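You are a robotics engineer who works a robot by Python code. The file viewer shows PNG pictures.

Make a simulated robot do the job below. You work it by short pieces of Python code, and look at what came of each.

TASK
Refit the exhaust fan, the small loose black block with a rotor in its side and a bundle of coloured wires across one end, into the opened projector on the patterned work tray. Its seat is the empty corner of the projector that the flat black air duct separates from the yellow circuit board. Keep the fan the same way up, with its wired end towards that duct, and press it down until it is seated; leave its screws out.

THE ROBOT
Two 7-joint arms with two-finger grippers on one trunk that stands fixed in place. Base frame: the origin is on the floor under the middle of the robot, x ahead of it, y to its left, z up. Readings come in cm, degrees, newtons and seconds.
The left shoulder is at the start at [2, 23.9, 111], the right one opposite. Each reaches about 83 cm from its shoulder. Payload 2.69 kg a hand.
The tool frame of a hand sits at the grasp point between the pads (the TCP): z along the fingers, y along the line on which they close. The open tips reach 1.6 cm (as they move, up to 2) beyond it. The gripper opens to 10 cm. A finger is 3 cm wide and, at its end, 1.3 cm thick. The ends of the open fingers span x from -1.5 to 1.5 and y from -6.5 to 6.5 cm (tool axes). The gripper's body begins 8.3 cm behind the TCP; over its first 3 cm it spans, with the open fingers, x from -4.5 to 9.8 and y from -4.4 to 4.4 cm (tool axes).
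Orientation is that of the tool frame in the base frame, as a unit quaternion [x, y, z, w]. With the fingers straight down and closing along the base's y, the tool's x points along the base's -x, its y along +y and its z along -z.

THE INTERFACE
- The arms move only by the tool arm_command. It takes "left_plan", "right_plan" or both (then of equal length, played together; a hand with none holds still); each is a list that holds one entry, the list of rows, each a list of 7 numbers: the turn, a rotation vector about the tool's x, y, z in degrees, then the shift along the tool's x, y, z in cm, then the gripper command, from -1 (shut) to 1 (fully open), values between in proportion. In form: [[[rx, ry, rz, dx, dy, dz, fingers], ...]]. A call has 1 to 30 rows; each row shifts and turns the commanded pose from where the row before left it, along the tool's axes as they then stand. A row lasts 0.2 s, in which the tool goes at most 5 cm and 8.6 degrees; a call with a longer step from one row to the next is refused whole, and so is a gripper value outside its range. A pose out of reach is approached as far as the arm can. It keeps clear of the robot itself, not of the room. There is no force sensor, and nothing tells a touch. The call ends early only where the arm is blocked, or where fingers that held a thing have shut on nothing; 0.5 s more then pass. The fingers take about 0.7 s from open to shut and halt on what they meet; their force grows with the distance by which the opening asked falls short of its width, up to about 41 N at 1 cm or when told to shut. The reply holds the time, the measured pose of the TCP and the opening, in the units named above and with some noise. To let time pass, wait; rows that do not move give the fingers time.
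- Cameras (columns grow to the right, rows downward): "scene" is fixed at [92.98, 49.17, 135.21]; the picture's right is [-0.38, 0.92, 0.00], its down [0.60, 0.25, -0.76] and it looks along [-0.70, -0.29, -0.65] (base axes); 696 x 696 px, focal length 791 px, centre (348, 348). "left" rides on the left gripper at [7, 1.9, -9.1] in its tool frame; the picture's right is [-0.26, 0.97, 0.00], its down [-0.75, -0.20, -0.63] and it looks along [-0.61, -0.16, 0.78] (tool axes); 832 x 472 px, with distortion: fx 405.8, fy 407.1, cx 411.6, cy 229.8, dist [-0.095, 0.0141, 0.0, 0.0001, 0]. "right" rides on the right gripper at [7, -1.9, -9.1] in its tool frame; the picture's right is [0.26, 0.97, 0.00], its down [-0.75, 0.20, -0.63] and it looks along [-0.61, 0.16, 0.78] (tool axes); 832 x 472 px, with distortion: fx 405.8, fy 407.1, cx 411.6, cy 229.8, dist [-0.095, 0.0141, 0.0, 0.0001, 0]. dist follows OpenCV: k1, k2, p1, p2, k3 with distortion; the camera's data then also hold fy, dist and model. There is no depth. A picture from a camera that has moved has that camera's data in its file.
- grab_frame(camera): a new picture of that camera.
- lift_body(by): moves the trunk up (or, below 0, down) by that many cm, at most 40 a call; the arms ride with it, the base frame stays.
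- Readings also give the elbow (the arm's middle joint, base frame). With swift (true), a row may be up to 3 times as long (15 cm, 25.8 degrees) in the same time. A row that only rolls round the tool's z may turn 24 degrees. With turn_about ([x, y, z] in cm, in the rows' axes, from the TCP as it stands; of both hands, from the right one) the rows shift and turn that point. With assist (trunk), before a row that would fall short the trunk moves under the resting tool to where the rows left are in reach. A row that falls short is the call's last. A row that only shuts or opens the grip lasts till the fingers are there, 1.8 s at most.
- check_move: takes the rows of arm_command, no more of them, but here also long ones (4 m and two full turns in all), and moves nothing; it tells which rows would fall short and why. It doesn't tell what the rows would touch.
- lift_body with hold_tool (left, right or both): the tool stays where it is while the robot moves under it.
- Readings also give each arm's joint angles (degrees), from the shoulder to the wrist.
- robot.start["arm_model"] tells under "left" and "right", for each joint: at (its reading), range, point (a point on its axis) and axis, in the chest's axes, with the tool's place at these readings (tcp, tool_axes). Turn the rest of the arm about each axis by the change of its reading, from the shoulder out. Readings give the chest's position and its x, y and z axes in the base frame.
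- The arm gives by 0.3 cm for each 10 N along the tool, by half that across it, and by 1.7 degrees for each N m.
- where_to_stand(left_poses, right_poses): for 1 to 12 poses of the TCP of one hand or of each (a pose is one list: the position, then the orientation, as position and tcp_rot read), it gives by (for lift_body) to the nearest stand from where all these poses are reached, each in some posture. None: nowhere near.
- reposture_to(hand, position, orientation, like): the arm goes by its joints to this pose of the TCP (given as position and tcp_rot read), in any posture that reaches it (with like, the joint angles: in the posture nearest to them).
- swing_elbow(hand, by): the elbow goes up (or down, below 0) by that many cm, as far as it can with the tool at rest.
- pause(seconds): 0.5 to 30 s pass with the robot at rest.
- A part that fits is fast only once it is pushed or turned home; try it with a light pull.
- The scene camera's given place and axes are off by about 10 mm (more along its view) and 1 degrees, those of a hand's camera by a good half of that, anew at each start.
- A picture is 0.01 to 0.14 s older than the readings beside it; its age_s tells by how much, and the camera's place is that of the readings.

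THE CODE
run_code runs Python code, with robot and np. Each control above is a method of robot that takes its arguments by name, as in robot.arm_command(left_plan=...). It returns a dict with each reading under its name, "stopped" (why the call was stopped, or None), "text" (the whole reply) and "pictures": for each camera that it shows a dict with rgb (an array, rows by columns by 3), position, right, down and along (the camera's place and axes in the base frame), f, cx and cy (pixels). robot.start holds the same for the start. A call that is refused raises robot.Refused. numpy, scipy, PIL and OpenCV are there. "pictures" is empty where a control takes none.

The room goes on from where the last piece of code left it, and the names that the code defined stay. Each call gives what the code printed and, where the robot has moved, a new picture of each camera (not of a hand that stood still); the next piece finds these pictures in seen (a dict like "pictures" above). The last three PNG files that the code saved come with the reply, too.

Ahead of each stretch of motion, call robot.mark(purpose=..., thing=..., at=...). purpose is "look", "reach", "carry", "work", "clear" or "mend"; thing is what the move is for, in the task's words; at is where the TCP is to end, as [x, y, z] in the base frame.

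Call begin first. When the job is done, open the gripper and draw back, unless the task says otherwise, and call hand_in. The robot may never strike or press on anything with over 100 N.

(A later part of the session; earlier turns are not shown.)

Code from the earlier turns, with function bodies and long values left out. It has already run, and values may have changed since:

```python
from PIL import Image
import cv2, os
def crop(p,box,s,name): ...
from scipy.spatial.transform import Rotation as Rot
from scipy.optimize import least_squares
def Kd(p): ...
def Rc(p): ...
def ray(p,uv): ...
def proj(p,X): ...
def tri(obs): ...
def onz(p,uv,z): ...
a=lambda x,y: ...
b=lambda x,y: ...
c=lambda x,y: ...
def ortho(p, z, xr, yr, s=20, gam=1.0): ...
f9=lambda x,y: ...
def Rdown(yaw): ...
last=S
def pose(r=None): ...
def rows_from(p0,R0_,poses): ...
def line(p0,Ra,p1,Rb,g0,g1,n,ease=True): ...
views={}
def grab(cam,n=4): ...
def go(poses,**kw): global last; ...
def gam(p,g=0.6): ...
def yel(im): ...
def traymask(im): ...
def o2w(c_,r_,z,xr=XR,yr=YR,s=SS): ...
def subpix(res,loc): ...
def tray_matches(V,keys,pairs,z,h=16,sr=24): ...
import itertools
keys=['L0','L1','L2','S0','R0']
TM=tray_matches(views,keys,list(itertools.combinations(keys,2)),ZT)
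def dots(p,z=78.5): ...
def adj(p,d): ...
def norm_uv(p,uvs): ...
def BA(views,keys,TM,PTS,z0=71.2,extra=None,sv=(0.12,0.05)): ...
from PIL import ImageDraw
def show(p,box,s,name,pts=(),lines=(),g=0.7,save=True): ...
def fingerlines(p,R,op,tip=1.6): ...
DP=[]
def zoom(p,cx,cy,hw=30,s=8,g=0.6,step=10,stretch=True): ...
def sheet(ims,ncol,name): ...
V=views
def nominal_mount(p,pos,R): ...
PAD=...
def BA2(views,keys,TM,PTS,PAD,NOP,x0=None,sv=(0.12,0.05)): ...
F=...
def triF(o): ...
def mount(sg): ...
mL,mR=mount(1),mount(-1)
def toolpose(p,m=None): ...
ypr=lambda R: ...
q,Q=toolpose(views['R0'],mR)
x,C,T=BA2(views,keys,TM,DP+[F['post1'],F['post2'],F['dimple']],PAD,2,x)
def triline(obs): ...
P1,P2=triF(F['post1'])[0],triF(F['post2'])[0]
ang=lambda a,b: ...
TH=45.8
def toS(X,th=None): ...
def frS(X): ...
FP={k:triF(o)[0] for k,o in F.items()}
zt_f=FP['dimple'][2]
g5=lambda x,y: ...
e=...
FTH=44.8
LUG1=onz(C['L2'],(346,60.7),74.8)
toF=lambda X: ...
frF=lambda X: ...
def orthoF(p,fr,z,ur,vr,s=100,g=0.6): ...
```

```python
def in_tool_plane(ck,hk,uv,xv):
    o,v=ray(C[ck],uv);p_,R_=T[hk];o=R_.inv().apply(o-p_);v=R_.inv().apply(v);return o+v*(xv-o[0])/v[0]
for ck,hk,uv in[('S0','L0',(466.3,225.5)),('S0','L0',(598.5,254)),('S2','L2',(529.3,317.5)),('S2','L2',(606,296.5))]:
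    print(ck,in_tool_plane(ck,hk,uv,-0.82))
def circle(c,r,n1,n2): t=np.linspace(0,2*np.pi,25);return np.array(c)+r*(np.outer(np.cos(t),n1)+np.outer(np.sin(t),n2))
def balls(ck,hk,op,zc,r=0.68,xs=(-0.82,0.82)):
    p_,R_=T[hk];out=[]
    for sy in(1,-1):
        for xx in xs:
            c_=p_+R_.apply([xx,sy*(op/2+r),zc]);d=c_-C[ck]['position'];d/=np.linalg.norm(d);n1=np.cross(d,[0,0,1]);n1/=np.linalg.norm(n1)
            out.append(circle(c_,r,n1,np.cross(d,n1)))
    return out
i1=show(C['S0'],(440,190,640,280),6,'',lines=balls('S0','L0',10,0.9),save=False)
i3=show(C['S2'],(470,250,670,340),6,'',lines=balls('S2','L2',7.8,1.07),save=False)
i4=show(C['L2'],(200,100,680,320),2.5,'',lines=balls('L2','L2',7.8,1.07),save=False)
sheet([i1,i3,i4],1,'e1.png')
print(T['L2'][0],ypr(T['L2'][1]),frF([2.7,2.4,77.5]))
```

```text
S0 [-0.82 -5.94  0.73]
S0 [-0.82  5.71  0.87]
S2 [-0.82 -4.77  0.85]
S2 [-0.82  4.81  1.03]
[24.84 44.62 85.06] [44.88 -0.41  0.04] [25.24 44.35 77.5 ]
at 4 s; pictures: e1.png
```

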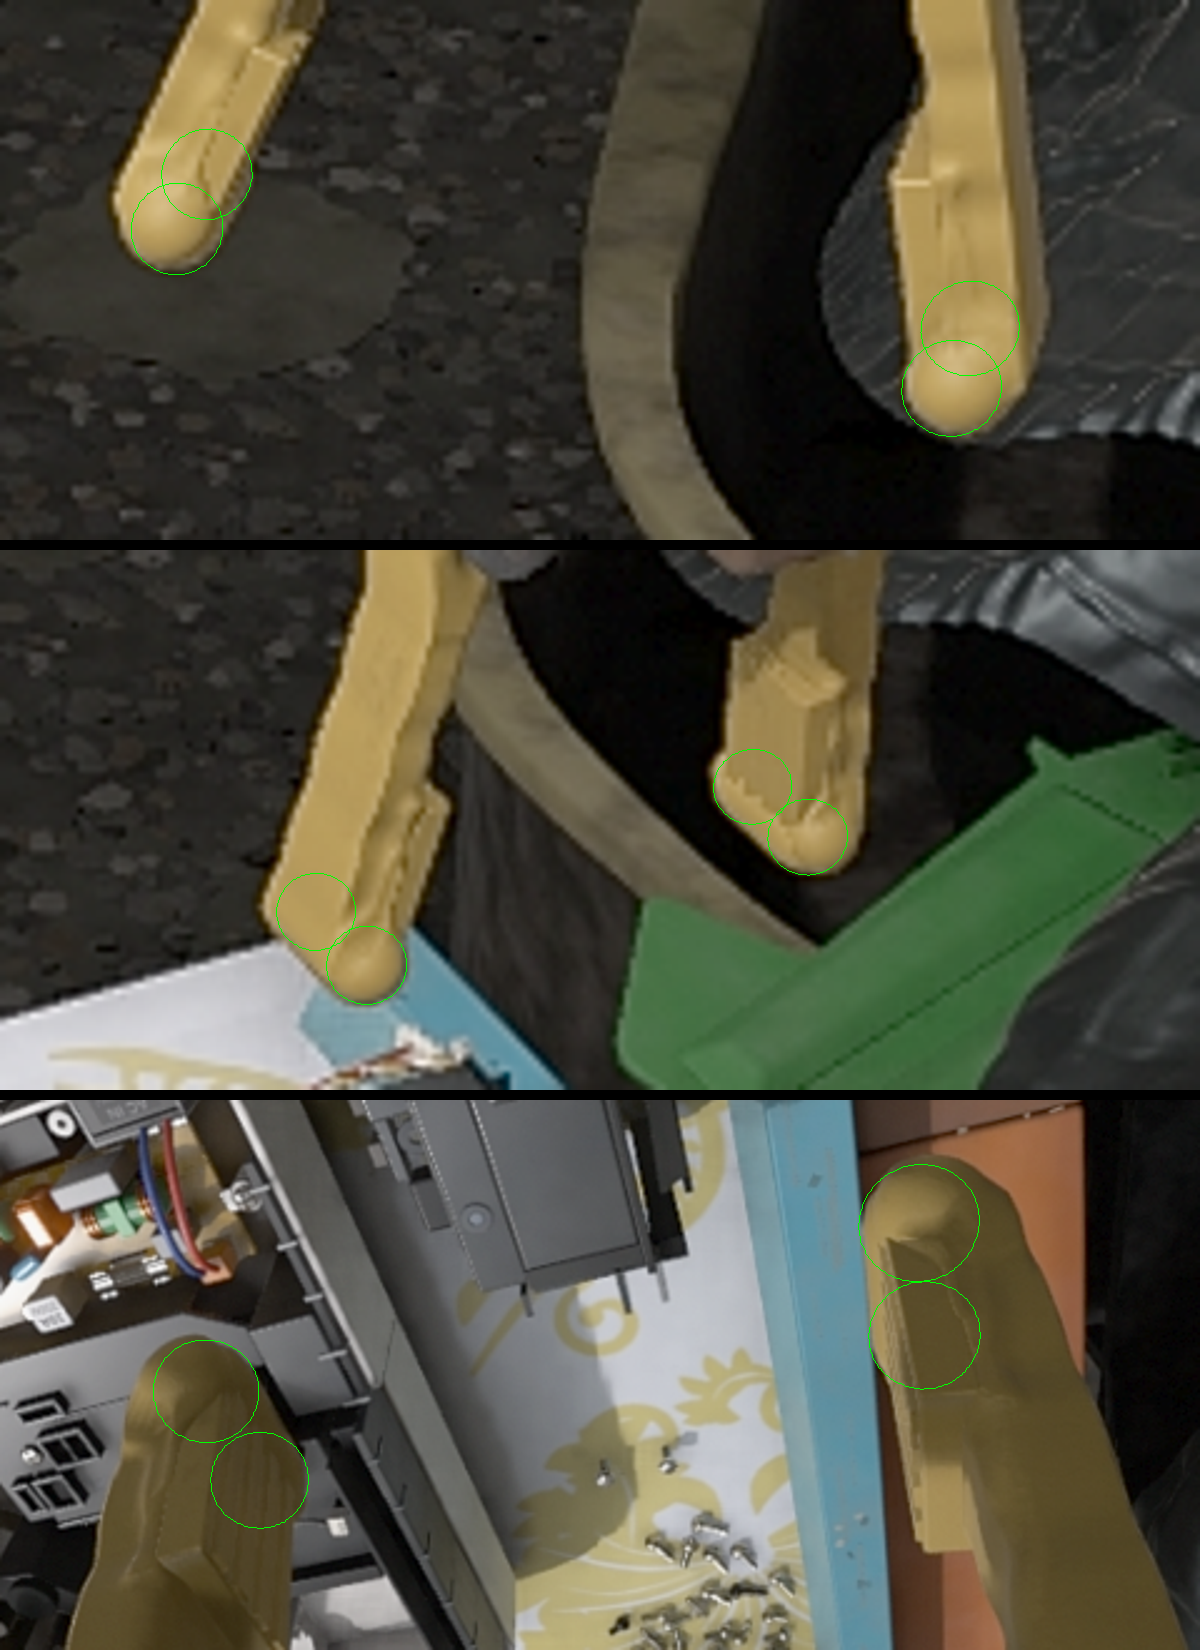

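```python
def go(poses,start=None,**kw):
    global last
    p,R=start if start is not None else pose()
    last=robot.arm_command(left_plan=[rows_from(p,R,poses)],**kw)
    p,R=pose()
    print('stopped',last['stopped'],'t',last['time'],'p',p,'ypr',ypr(R),'open',last['left_opening'],last['left_joint angles'])
    return last
tgt=frF([2.7,2.4,77.5])
robot.mark(purpose='reach',thing='exhaust fan',at=[float(t) for t in tgt])
st=(T['L2'][0],Rot.concatenate([T['L2'][1],pose()[1]]).mean())
ps=line(st[0],st[1],tgt,Rdown(FTH),0.55,0.1,7)
ps=[(q,Q,max(0.1,0.55-0.12*(i+1))) for i,(q,Q,g) in enumerate(ps)]
go(ps,st)
views['L3']=grab('left',3);views['S3']=grab('scene',3)
q,Q=toolpose(views['L3']);print(tgt,q,ypr(Q))
```

```text
stopped None t 6.2 p [25.4  44.08 77.71] ypr [44.82  0.21  0.09] open 5.44 [137.1, 33.3, -29.4, 129.0, 10.8, 1.7, -9.3]
[25.24 44.35 77.5 ] [25.19 44.22 77.7 ] [44.79  0.07  0.27]
at 6 s; pictures: scene, left
```

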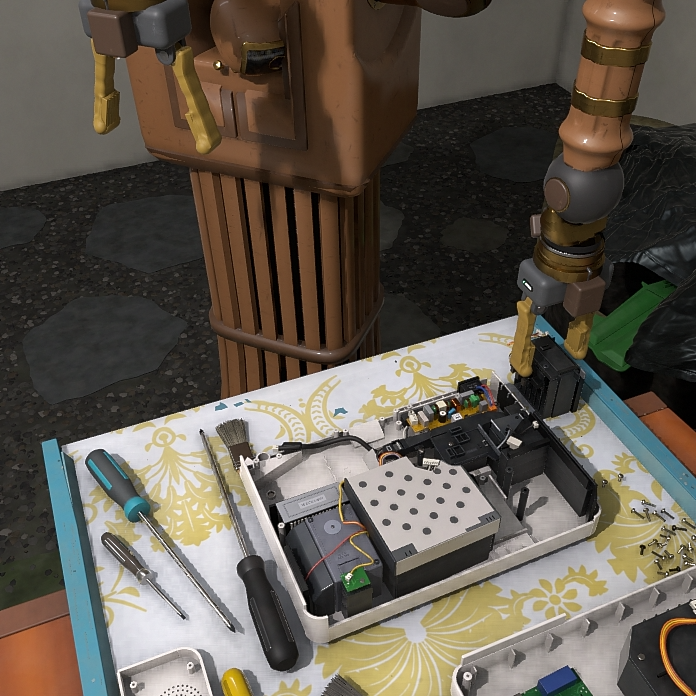

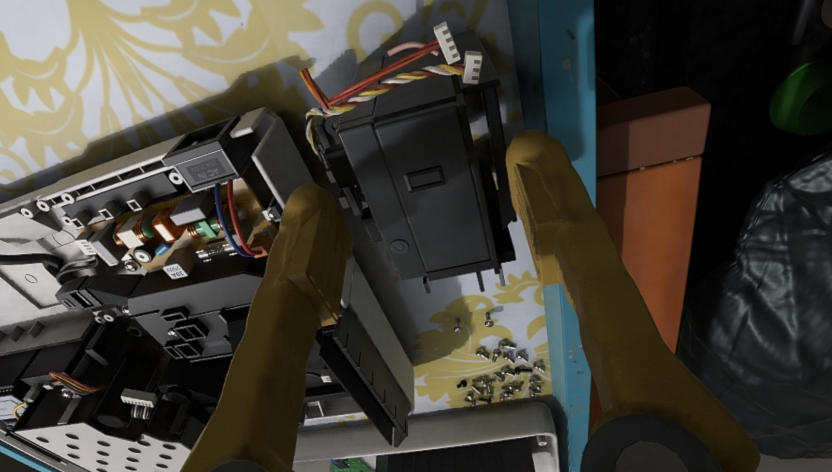

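```python
zoom(V['L3'],420,160,140,5,g=0.5,step=20,stretch=False).save('e1.png')
sheet([zoom(V['L3'],320,295,45,7),zoom(V['L3'],545,255,45,7),zoom(V['S3'],548,365,45,7,g=0.5),zoom(V['L3'],470,262,45,7,g=0.5)],2,'e2.png')
```

```text
at 6 s; pictures: e1.png, e2.png
```

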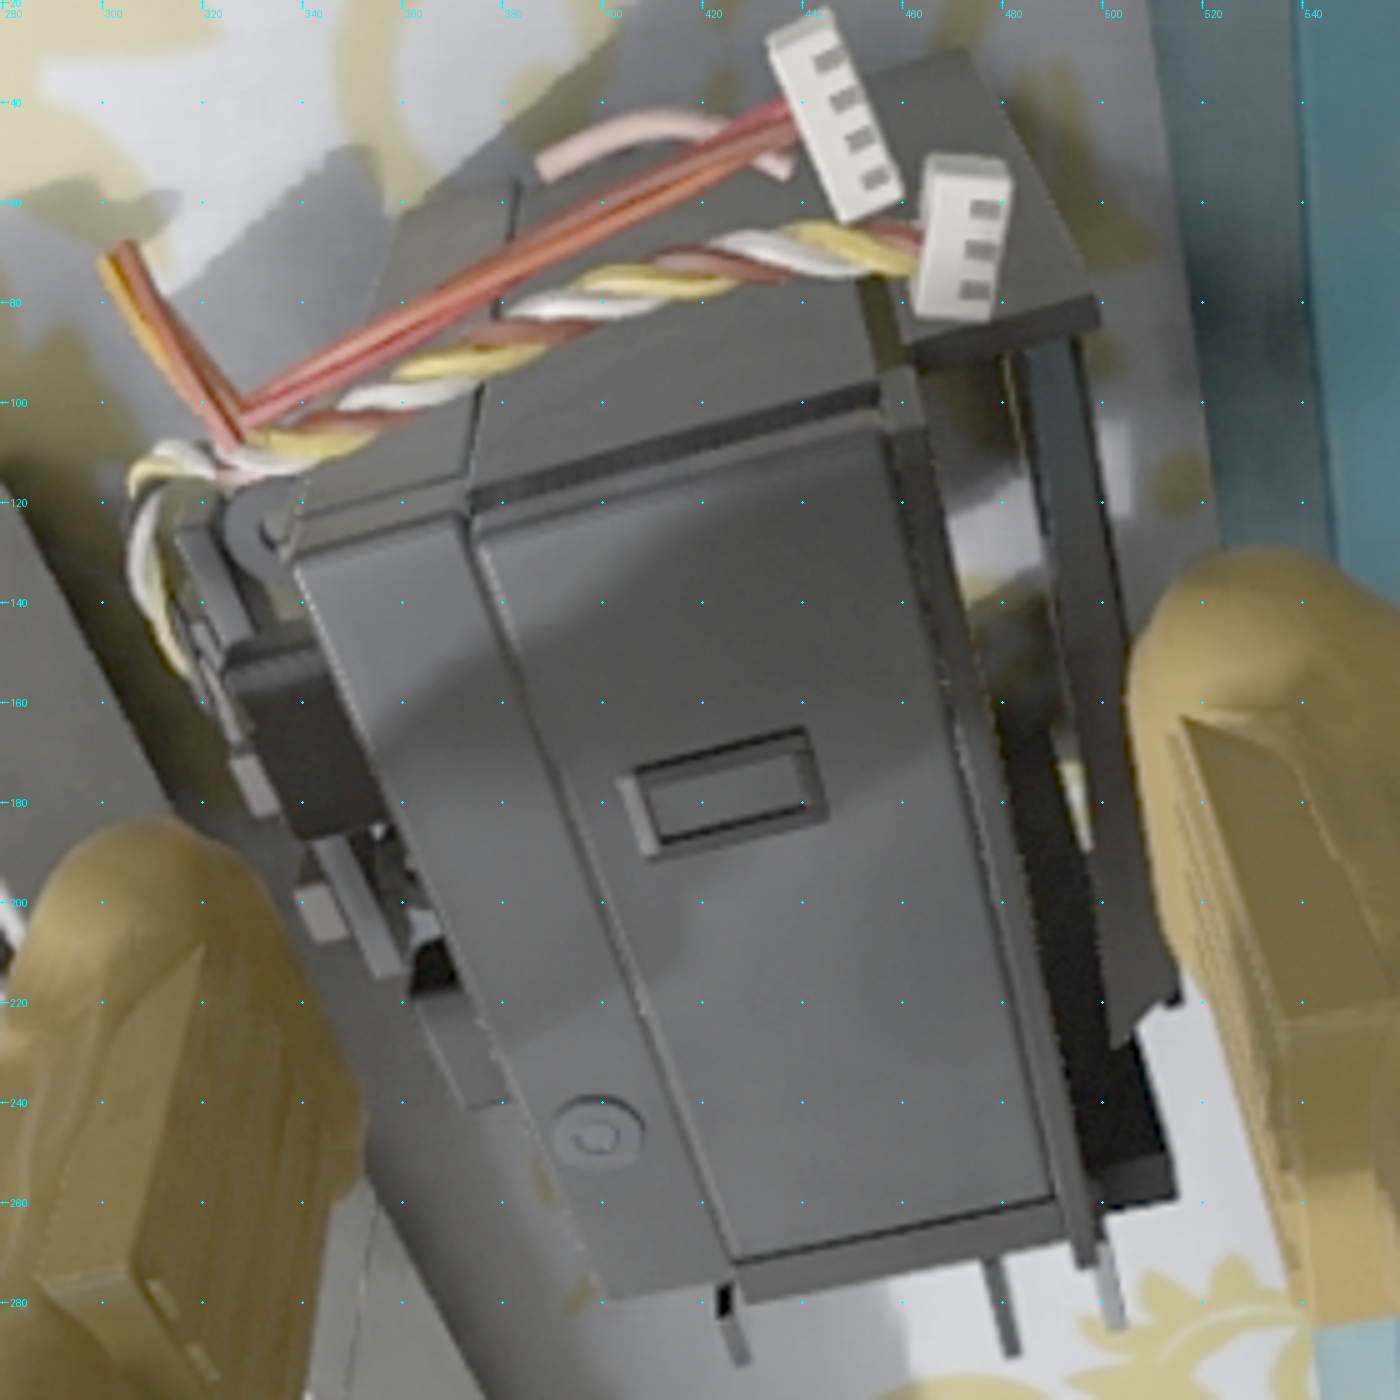

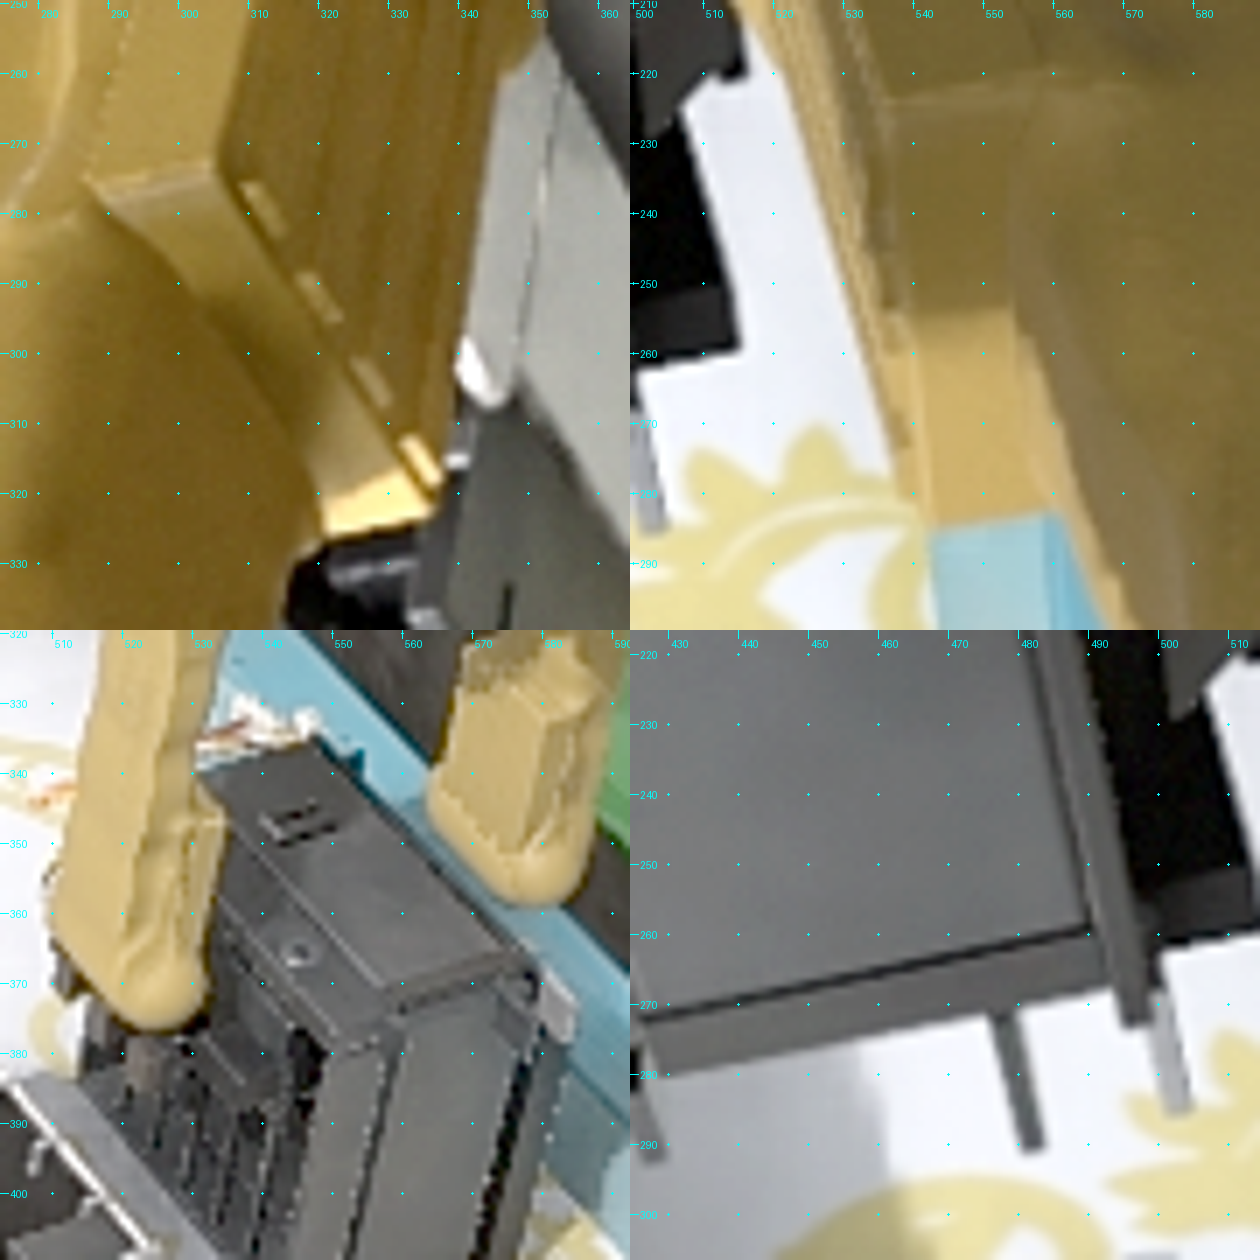

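```python
h5=lambda x_,y_:(280+x_/5-.5,20+y_/5-.5)
C['L3']=adj(views['L3'],x[:6]);C['S3']=adj(views['S3'],x[6:12])
keys=['L0','L1','L2','L3','S0','R0']
TM=tray_matches(C,keys,list(itertools.combinations(keys,2)),x[18],sr=10)
F['dimple']['L3']=h5(597,1135);F['topcornerA']['L3']=h5(733,1263);F['topcornerB']['L3']=(489.8,258.6)
F['frameA']['L3']=h5(608,1300);F['rib1']['L3']=(427.8,292.4);F['rib2']['L3']=(482,291);F['rib3']['L3']=(503.2,285.7)
F['shroudA']['L3']=(515.2,259.5);F['shroudB']['L3']=(514.5,221);F['frameB']['L3']=(497,273);F['tab']['L3']=h5(472,1110)
F['shroudC']={'L2':g5(775,118),'S0':f9(540,155),'L3':h5(1097,293)}
F['shroudBot']={'L3':h5(965,48)}
F['barnear']={'L2':g5(768,148),'L3':h5(1076,340)}
F['barfar']={'L2':(463.5,137),'L3':h5(1112,1050),'L1':(503,9)}
F['brk']={'L2':(349,108.5),'S0':f9(235,475),'L3':h5(297,842)}
F['conn1']={'L2':g5(680,72),'S0':f9(466,118),'L3':h5(962,240)}
F['clipA']={'L2':g5(588,411),'L3':h5(806,727)}
F['clipB']={'L2':g5(607,478),'L3':h5(829,818)}
F['nearB']={'L2':g5(657,193),'L3':h5(921,424)}
F['nearA']={'L2':g5(246,293),'L3':h5(291,560)}
F['lug1']={'L2':(346,60.7),'L3':h5(281,531)}
PAD+= [('L3','L3',2,1,-1,(305.5,274)),('L3','L3',2,-1,-1,(336.7,323.3)),('L3','L3',2,1,1,(536.5,223.5)),('L3','L3',2,-1,1,(540.7,285.2)),
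('S3','L3',2,-1,-1,(534.5,347)),('S3','L3',2,-1,1,(581.3,332))]
x,C,T=BA2(views,keys,TM,DP+[F[k] for k in('post1','post2','dimple','topcornerB','rib1','rib2','rib3','shroudA')],PAD,3,x,sv=(0.1,0.08))
FP={k:triF(o) for k,o in F.items() if len(o)>1}
P1,P2=FP['post1'][0],FP['post2'][0];print(P1,P2,ang(P1,P2),np.linalg.norm(P1-P2))
LUG1=onz(C['L2'],(346,60.7),x[18]+4.6)
for k,(X,r) in FP.items(): print(k,toF(X),np.abs(r).max())
print('bot',toF(onz(C['L3'],h5(965,48),x[18])),toF(onz(C['L3'],h5(517,178),x[18])),toF(onz(C['L3'],h5(402,213),x[18])))
print('yaw',ang(FP['nearA'][0],FP['frameA'][0]),ang(FP['nearB'][0],FP['frameB'][0]))
zf_=FP['topcornerB'][0][2]
for u1,u2 in [(h5(478,545),h5(733,1263)),(h5(885,445),h5(1052,1195))]:
    e=[onz(C['L3'],u,zf_) for u in(u1,u2)];print(toF(e).tolist(),ang(*e))
print('tcp',toF(T['L3'][0]),ypr(T['L3'][1]))
for ck,hk,uv in[('S3','L3',(525,370)),('S3','L3',(579.7,352.3))]: print(in_tool_plane(ck,hk,uv,-0.82))
```

```text
L0 L1 77; L0 L2 33; L0 L3 17; L0 S0 62; L0 R0 56; L1 L2 54; L1 L3 34; L1 S0 66; L1 R0 66; L2 L3 30; L2 S0 27; L2 R0 27; L3 S0 24; L3 R0 21; S0 R0 80; median px 0.027981860447169996 p95 0.2180006564611801 pad [[-0.4, -0.5], [0.3, -0.6], [-0.2, 1.6], [0.9, -0.3], [-0.7, -0.9], [0.8, 0.4], [0.2, -0.1], [-0.6, -0.5], [0.2, 0.7], [-1.1, 0.4], [-0.1, 0.5], [0.2, 0.2], [0.3, -0.2], [0.1, -0.9], [-0.1, 0.9], [0.0, 0.6], [0.2, 0.3], [-0.0, 0.2], [0.3, 0.2], [0.1, -0.4], [-0.5, -0.9], [-0.2, -0.8], [-0.8, 1.8], [1.3, -0.2], [0.2, -0.4], [-1.0, 0.8]]
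L [-0.39 -0.57  0.47 -0.26 -0.06 -0.49] sd [0.05 0.06 0.05 0.01 0.21 0.26]
S [-0.49 -0.45  0.65 -0.26  0.45 -1.99] [0.02 0.05 0.04 0.08 0.26 0.23]
R [-0.01 -0.1  -0.39  0.07  0.06  0.46]
zt 70.23705150618338 0.3421410208447498
[[-0.15  0.09 -0.01  0.09  0.06 -0.02]
 [-0.05 -0.01 -0.06  0.1   0.08 -0.05]
 [ 0.02 -0.   -0.    0.03  0.11 -0.18]
 [-0.   -0.09 -0.1  -0.05  0.09 -0.02]] [ 1.04  4.31 -2.32  3.62 -2.22  2.91 -2.19]
[42.17 44.02 75.78] [44.12 46.05 75.79] 45.963296776395985 2.8114820683877886
post1 [14.46 -9.77 75.78] 0.2
post2 [17.27 -9.72 75.79] 0.2
dimple [ 3.94  1.04 76.85] 0.4
topcornerA [ 5.3   1.67 76.92] 0.7
topcornerB [ 5.3   3.96 76.91] 0.2
frameA [ 5.65  0.64 76.72] 0.6
lug2 [ 2.9  -0.03 74.61] 0.5
tab [ 4.78 -0.31 75.24] 0.9
rib1 [ 6.33  1.47 76.98] 0.3
rib2 [ 6.8   3.44 76.98] 0.1
rib3 [ 6.74  4.23 76.98] 0.1
shroudA [ 6.18  4.87 76.32] 0.1
shroudB [ 5.52  5.19 74.92] 0.1
frameB [ 5.97  4.1  77.01] 0.3
shroudC [-0.55  5.28 76.09] 0.7
barnear [-0.27  5.15 75.88] 0.4
barfar [ 4.75  4.61 76.17] 0.8
brk [ 2.22 -0.73 74.99] 1.2
conn1 [-1.19  4.57 76.46] 0.6
clipA [ 1.19  3.15 76.91] 0.1
clipB [ 1.8   3.15 76.97] 0.1
nearB [-0.4   4.17 76.82] 0.1
nearA [-0.53  0.59 76.71] 0.2
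lug1 [-0.01  0.02 74.91] 0.3
bot [-0.56  5.25 70.24] [-0.55  1.55 70.24] [-0.54  0.55 70.24]
yaw 45.21978053182809 44.13185624943848
[[-0.4096063102452263, 1.6844290625315086, 76.91003108499264], [5.3350191500835855, 1.650280016983399, 76.91003108499264]] 44.45940805865467
[[-0.37061021317435444, 3.957312269205632, 76.91003108499264], [5.2959615064853525, 3.9679085436048984, 76.91003108499264]] 44.907140811768585
tcp [ 2.58  2.26 77.77] [44.81  0.11  0.14]
[-0.82 -3.45  1.24]
[-0.82  3.68  1.13]
at 6 s; pictures: none, as the robot has not moved
```

```python
def zoomd(p,box,s,lo=0,hi=70,step=10):
    A=np.array(Image.fromarray(p['rgb']).crop(box)).astype(float)
    im=Image.fromarray((np.clip((A-lo)/(hi-lo),0,1)**0.7*255).astype(np.uint8)).resize(((box[2]-box[0])*s,(box[3]-box[1])*s),Image.BICUBIC);d=ImageDraw.Draw(im)
    for u in range(box[0],box[2]):
        if u%step==0: X=(u+.5-box[0])*s;d.line([X,0,X,8],fill=(255,0,0));d.text((X+2,8),str(u),fill=(255,0,0))
    for v in range(box[1],box[3]):
        if v%step==0: Y=(v+.5-box[1])*s;d.line([0,Y,8,Y],fill=(255,0,0));d.text((10,Y-5),str(v),fill=(255,0,0))
    for u in range(box[0],box[2]):
        for v in range(box[1],box[3]):
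            if u%step==0 and v%step==0: X=(u+.5-box[0])*s;Y=(v+.5-box[1])*s;d.ellipse([X-1,Y-1,X+1,Y+1],fill=(255,0,0))
    return im
L3b=grab('left',12)
sheet([zoomd(L3b,(450,70,530,290),6),zoomd(V['L2'],(420,15,485,185),8),zoomd(V['L1'],(480,0,525,60),12)],3,'e1.png')
zoomd(V['S0'],(530,325,595,420),12,hi=110).save('e2.png')
for k in('L1','L2','L3','S0'): print(k,toF(C[k]['position']))
```

```text
L1 [ -1.78   3.2  101.17]
L2 [-4.87  4.59 94.49]
L3 [-4.81  3.97 87.24]
S0 [ 55.71 -42.85 136.16]
at 6 s; pictures: e1.png, e2.png
```

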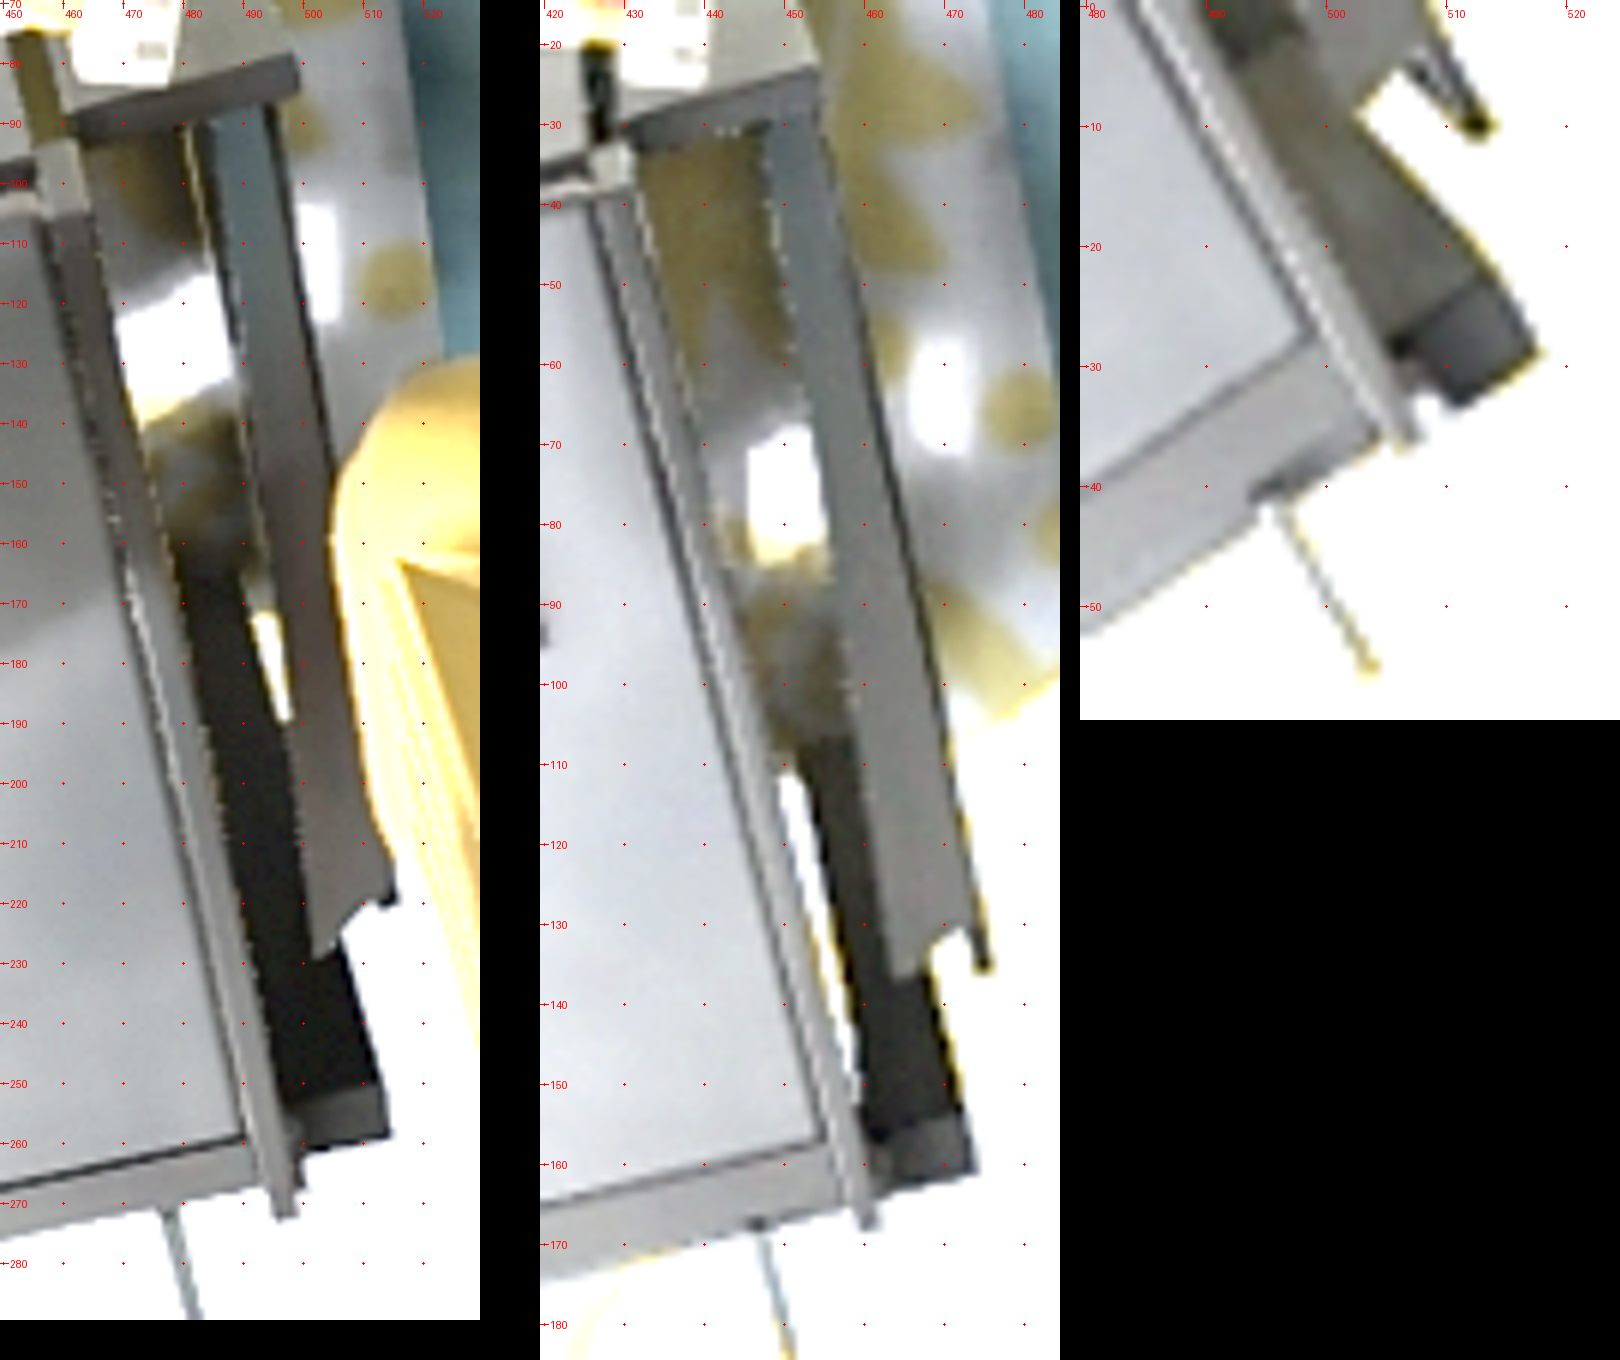

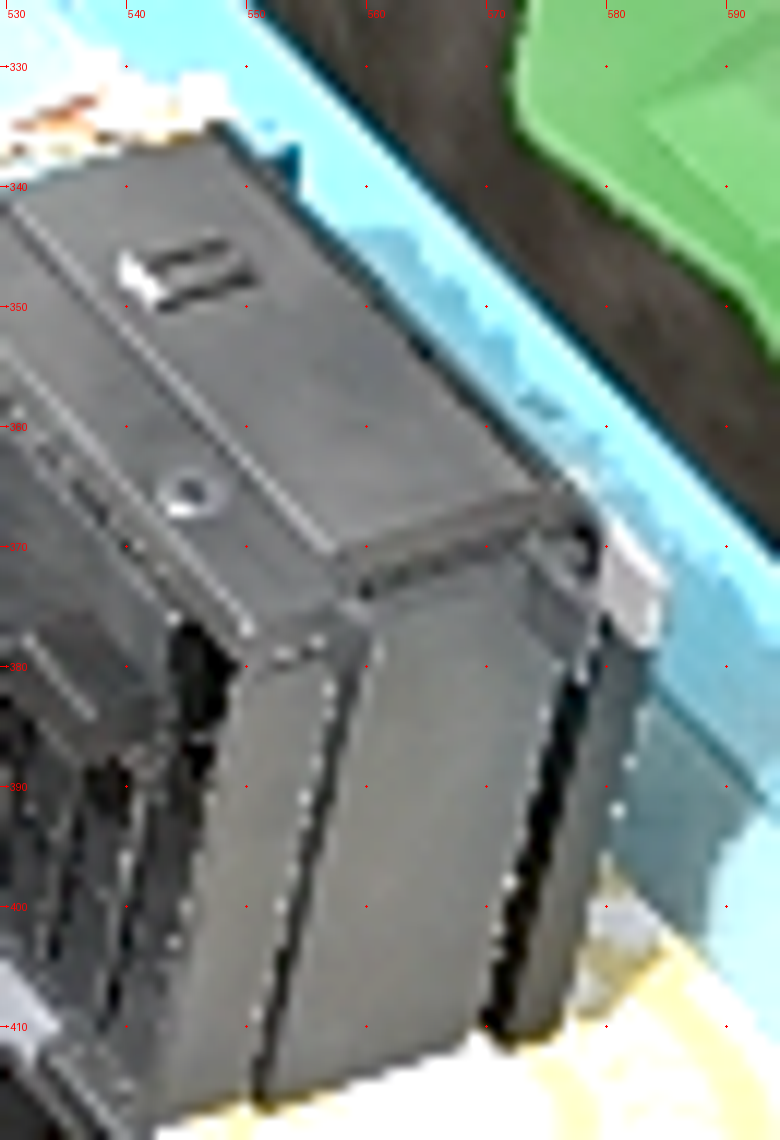

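```python
for n,o in dict(left=[('L3',(483.8,89),(501.8,229.7)),('L2',(447.5,30),(463.3,137.3))],right=[('L3',(494.8,87),(505,145)),('L2',(454,29),(476,135))]).items():
    print(n,toF(triline(o)).tolist())
    for z in(76.2,75.5,74.9):
        print(z,[toF([onz(C[k],u1,z),onz(C[k],u2,z)]).round(2)[:,:2].tolist() for k,u1,u2 in o])
for n,o in dict(farL={'L3':(501.8,229.7),'L2':(463.3,137.3)},notch={'L3':(511,219.3),'L2':(472.3,130.2),'L1':(506.5,4.3)},tip={'L3':(514.3,220.8),'L2':(475,136),'L1':(513,11)}).items():
    X,r=triF(o);print(n,toF(X),r)
```

```text
left [[0.25645819497147354, 4.935366272790313, 74.49046174952136], [4.557876638071213, 4.575022050595879, 76.39193429522248]]
76.2 [[[-0.42, 4.81], [4.72, 4.59]], [[-0.38, 4.92], [4.74, 4.57]]]
75.5 [[[-0.14, 4.86], [5.33, 4.62]], [[-0.21, 4.93], [5.11, 4.57]]]
74.9 [[[0.09, 4.9], [5.85, 4.66]], [[-0.06, 4.94], [5.43, 4.57]]]
right [[0.07287278746518175, 5.233302019377943, 75.01594443698735], [1.9331223758159921, 5.224766316101537, 75.3547497877475]]
76.2 [[[-0.4, 5.11], [1.45, 5.14]], [[-0.35, 5.19], [4.78, 5.2]]]
75.5 [[[-0.12, 5.18], [1.85, 5.21]], [[-0.17, 5.22], [5.15, 5.22]]]
74.9 [[[0.12, 5.25], [2.19, 5.27]], [[-0.02, 5.24], [5.47, 5.24]]]
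farL [ 4.76  4.58 76.16] [array([-0.3,  0.1]), array([ 0.2, -0.1])]
notch [ 4.78  5.02 75.66] [array([ 0.4, -0.5]), array([-1.1,  0.6]), array([ 0.6, -0.5])]
tip [ 5.51  5.18 74.92] [array([-0.2, -0.1]), array([0. , 0.1]), array([ 0.1, -0.1])]
at 6 s; pictures: none, as the robot has not moved
```

```python
def shift_rows(d,n,g,R=None,rot=(0,0,0)):
    R=R or pose()[1]
    dt=R.inv().apply(d)/n;g=np.broadcast_to(g,(n,));rv=R.inv().apply(rot)/n
    return [[*map(float,rv),*map(float,dt),float(g[i])] for i in range(n)]
def run(rows,**kw):
    global last
    last=robot.arm_command(left_plan=[rows],**kw);p,R=pose()
    print('stopped',last['stopped'],'t',last['time'],'p',p,'ypr',ypr(R),'open',last['left_opening'])
tgt=frF([2.68,2.4,77.47])
robot.mark(purpose='reach',thing='exhaust fan',at=[float(t) for t in tgt])
run(shift_rows(tgt-T['L3'][0],3,[0.05,-0.05,-0.16]))
views['L4']=grab('left',3);views['S4']=grab('scene',3)
def locate(k,refs=('L1','L2','L3','S0','L0'),sr=20):
    C[k]=adj(views[k],x[:6]);z=x[18]
    for it in range(2):
        M=tray_matches(C,list(refs)+[k],[(r_,k) for r_ in refs],z,sr=sr if it==0 else 6)
        X=np.array([onz(C[ka],ua,z) for ka,ua,kb,ub in M]);U=np.array([m[3] for m in M])
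        f=lambda d:np.r_[(proj(adj(adj(views[k],d),x[:6]),X)-U).ravel()/0.3,d[:3]/0.15,d[3:]/0.12]
        s=least_squares(f,np.zeros(6),loss='soft_l1',x_scale=0.1)
        v=adj(views[k],s.x);T[k]=toolpose(v);C[k]=adj(v,x[:6])
    print('\n',k,len(M),'res',np.median(np.abs(s.fun))*0.3,'d',s.x,'tcp',T[k][0],ypr(T[k][1]))
locate('L4');C['S4']=adj(views['S4'],x[6:12])
print(toF(T['L4'][0]))
fanK=[k for k in FP if not k.startswith('post') and k not in('barnear',)]
show(C['L4'],(280,20,560,310),4,'e1.png',pts=[FP[k][0] for k in fanK],g=0.5)
```

```text
stopped None t 7.1 p [25.33 44.22 77.47] ypr [44.82  0.27  0.24] open 4.19
L1 L4 31; L2 L4 29; L3 L4 40; S0 L4 17; L0 L4 14; L1 L4 31; L2 L4 31; L3 L4 41; S0 L4 20; L0 L4 14; 
 L4 137 res 0.07666395721336984 d [-0.01 -0.01  0.02  0.05  0.07 -0.06] tcp [25.24 44.43 77.49] [44.76  0.27  0.26]
[ 2.72  2.45 77.49]
at 7 s; pictures: scene, left, e1.png
```

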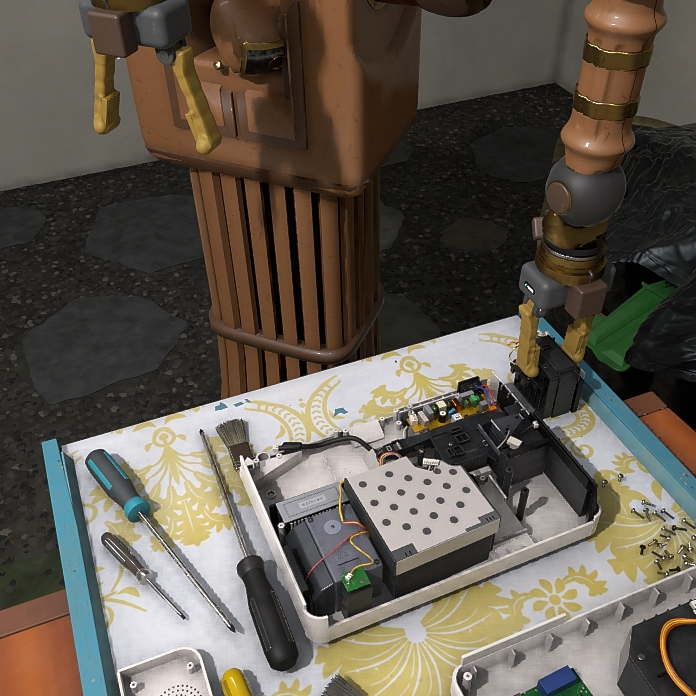

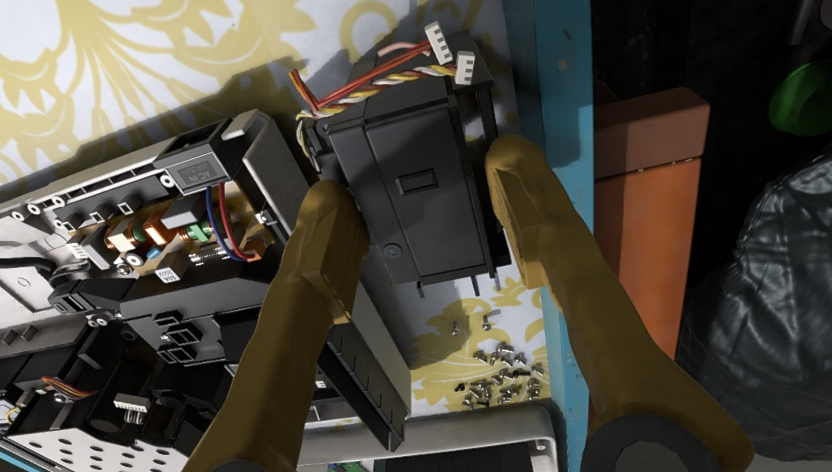

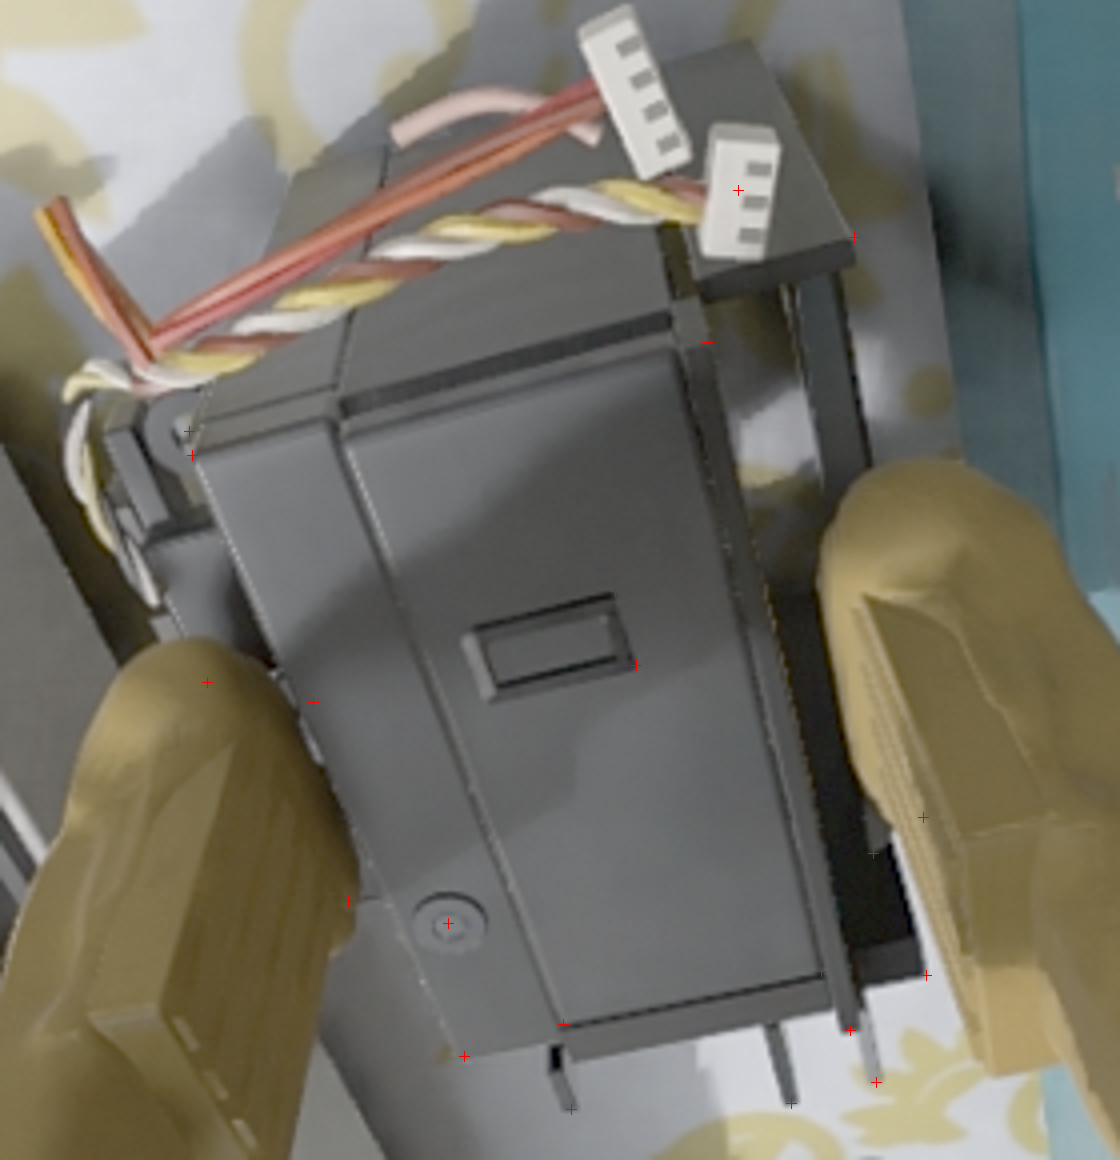

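```python
robot.mark(purpose='reach',thing='exhaust fan',at=[float(t) for t in tgt])
run([[0,0,0,0,0,0,-0.3],[0,0,0,0,0,0,-1]])
views['L5']=grab('left',4);views['S5']=grab('scene',3)
locate('L5');C['S5']=adj(views['S5'],x[6:12])
print(toF(T['L5'][0]))
show(C['L5'],(280,20,560,310),4,'e1.png',pts=[FP[k][0] for k in fanK],g=0.5)
show(C['S5'],(495,310,605,430),8,'e2.png',pts=[FP[k][0] for k in fanK],g=0.5)
```

```text
stopped None t 8.6 p [25.28 44.05 77.76] ypr [44.77  0.3  -0.12] open 3.63
L1 L5 33; L2 L5 33; L3 L5 42; S0 L5 19; L0 L5 16; L1 L5 33; L2 L5 33; L3 L5 42; S0 L5 20; L0 L5 16; 
 L5 144 res 0.07507881082707969 d [-0.08  0.07 -0.01 -0.02  0.    0.1 ] tcp [25.3  44.3  77.73] [44.98  0.15 -0.09]
[ 2.68  2.31 77.73]
at 9 s; pictures: scene, left, e1.png, e2.png
```

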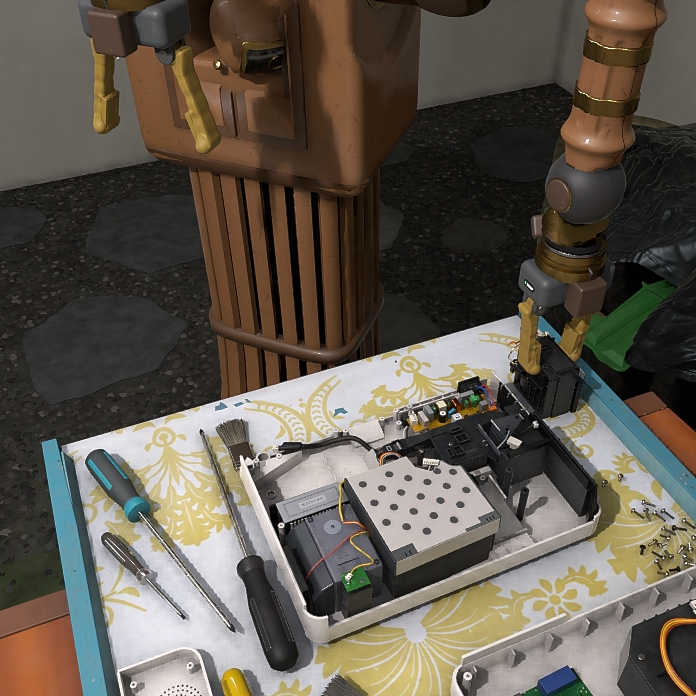

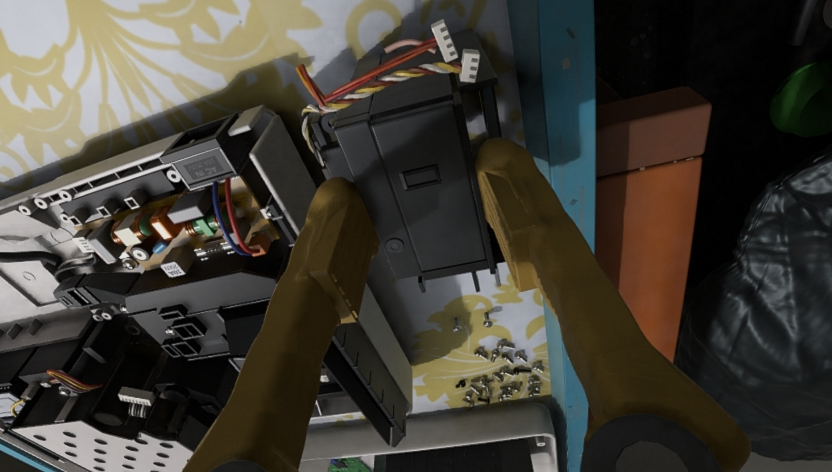

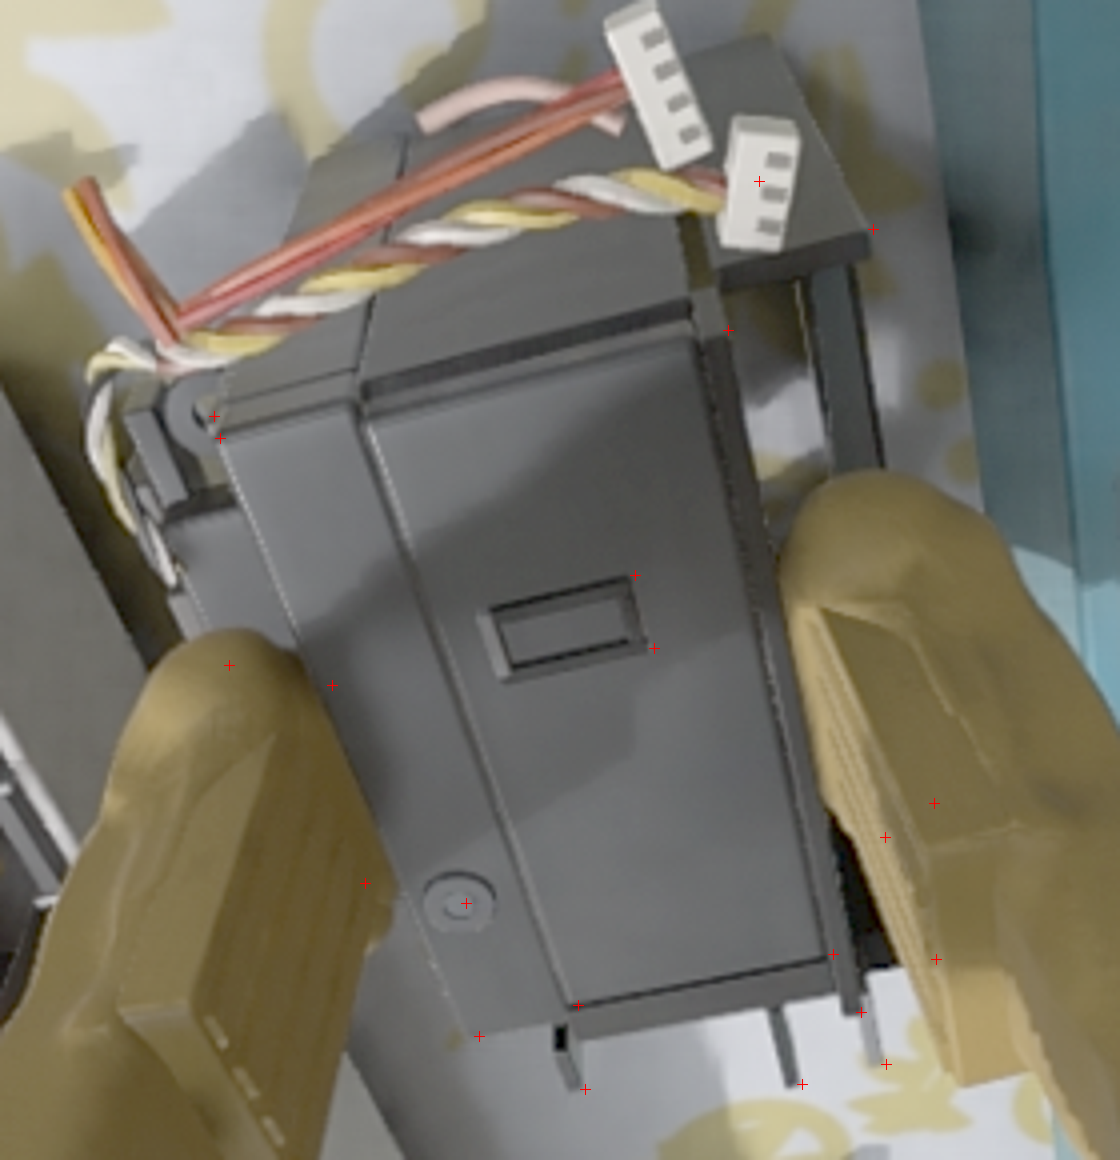

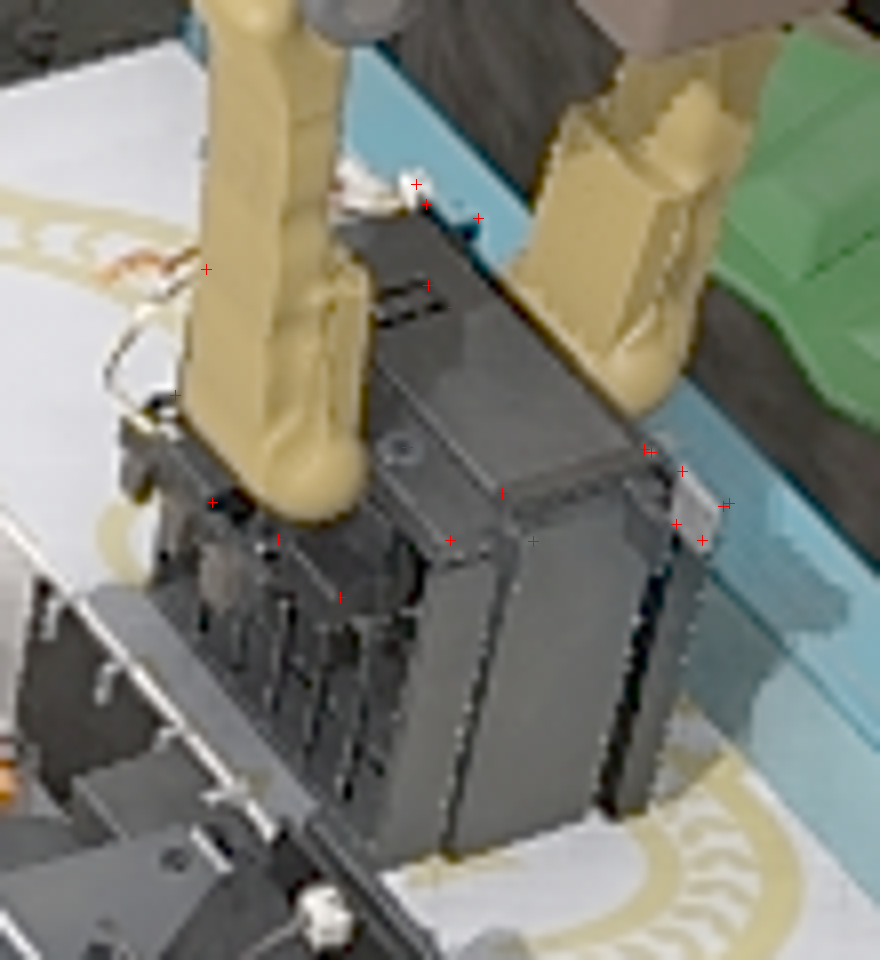

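```python
over=frS([2.7,2.35,86.5])
robot.mark(purpose='carry',thing='exhaust fan',at=[float(t) for t in over])
R_=pose()[1]
run(shift_rows([0,0,0.25],1,-1)+shift_rows([0,0,1.0],2,-1))
views['L6']=grab('left',4);views['S6']=grab('scene',3)
locate('L6');C['S6']=adj(views['S6'],x[6:12])
print(toF(T['L6'][0]))
def track(ka,kb,uv,h=7,sr=10):
    A=cv2.cvtColor(gam(views[ka],0.6),cv2.COLOR_RGB2GRAY).astype(np.float32);B=cv2.cvtColor(gam(views[kb],0.6),cv2.COLOR_RGB2GRAY).astype(np.float32)
    Tm=cv2.getRectSubPix(A,(2*h+1,2*h+1),tuple(map(float,uv[0])));W=cv2.getRectSubPix(B,(2*(h+sr)+1,)*2,tuple(map(float,uv[1])))
    res=cv2.matchTemplate(W,Tm,cv2.TM_CCOEFF_NORMED);_,mx,_,loc=cv2.minMaxLoc(res);sp=subpix(res,loc)
    return (None if sp is None else np.array(uv[1])+np.array(sp)-sr),mx
for k in('dimple','conn1','clipA','clipB','topcornerA','topcornerB','nearA','nearB','lug1'):
    u=proj(C['L5'],FP[k][0])[0];v,mx=track('L5','L6',(u,u));print(k,v-u if v is not None else None,round(mx,2))
sheet([zoom(V['L5'],420,160,140,3,g=0.5,step=20,stretch=False),zoom(V['L6'],420,160,140,3,g=0.5,step=20,stretch=False)],2,'e1.png')
```

```text
stopped None t 9.5 p [25.13 44.23 78.44] ypr [44.92  0.38  0.28] open 3.63
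L1 L6 29; L2 L6 27; L3 L6 38; S0 L6 16; L0 L6 17; L1 L6 29; L2 L6 28; L3 L6 39; S0 L6 19; L0 L6 17; 
 L6 132 res 0.07173820143739817 d [-0.08  0.07 -0.04  0.17  0.07 -0.12] tcp [25.19 44.45 78.51] [44.98  0.21  0.26]
[ 2.7   2.5  78.51]
dimple [-0.32 -0.61] 0.93
conn1 [0.09 0.17] 0.99
clipA [ 0.06 -0.13] 0.98
clipB [ 0.27 -0.24] 0.96
topcornerA [-0.06 -0.63] 0.94
topcornerB [-0.28 -0.1 ] 0.98
nearA [ 0.34 -0.68] 0.93
nearB [-0.27  0.86] 0.89
lug1 [ 0.43 -0.77] 0.87
at 10 s; pictures: scene, left, e1.png
```

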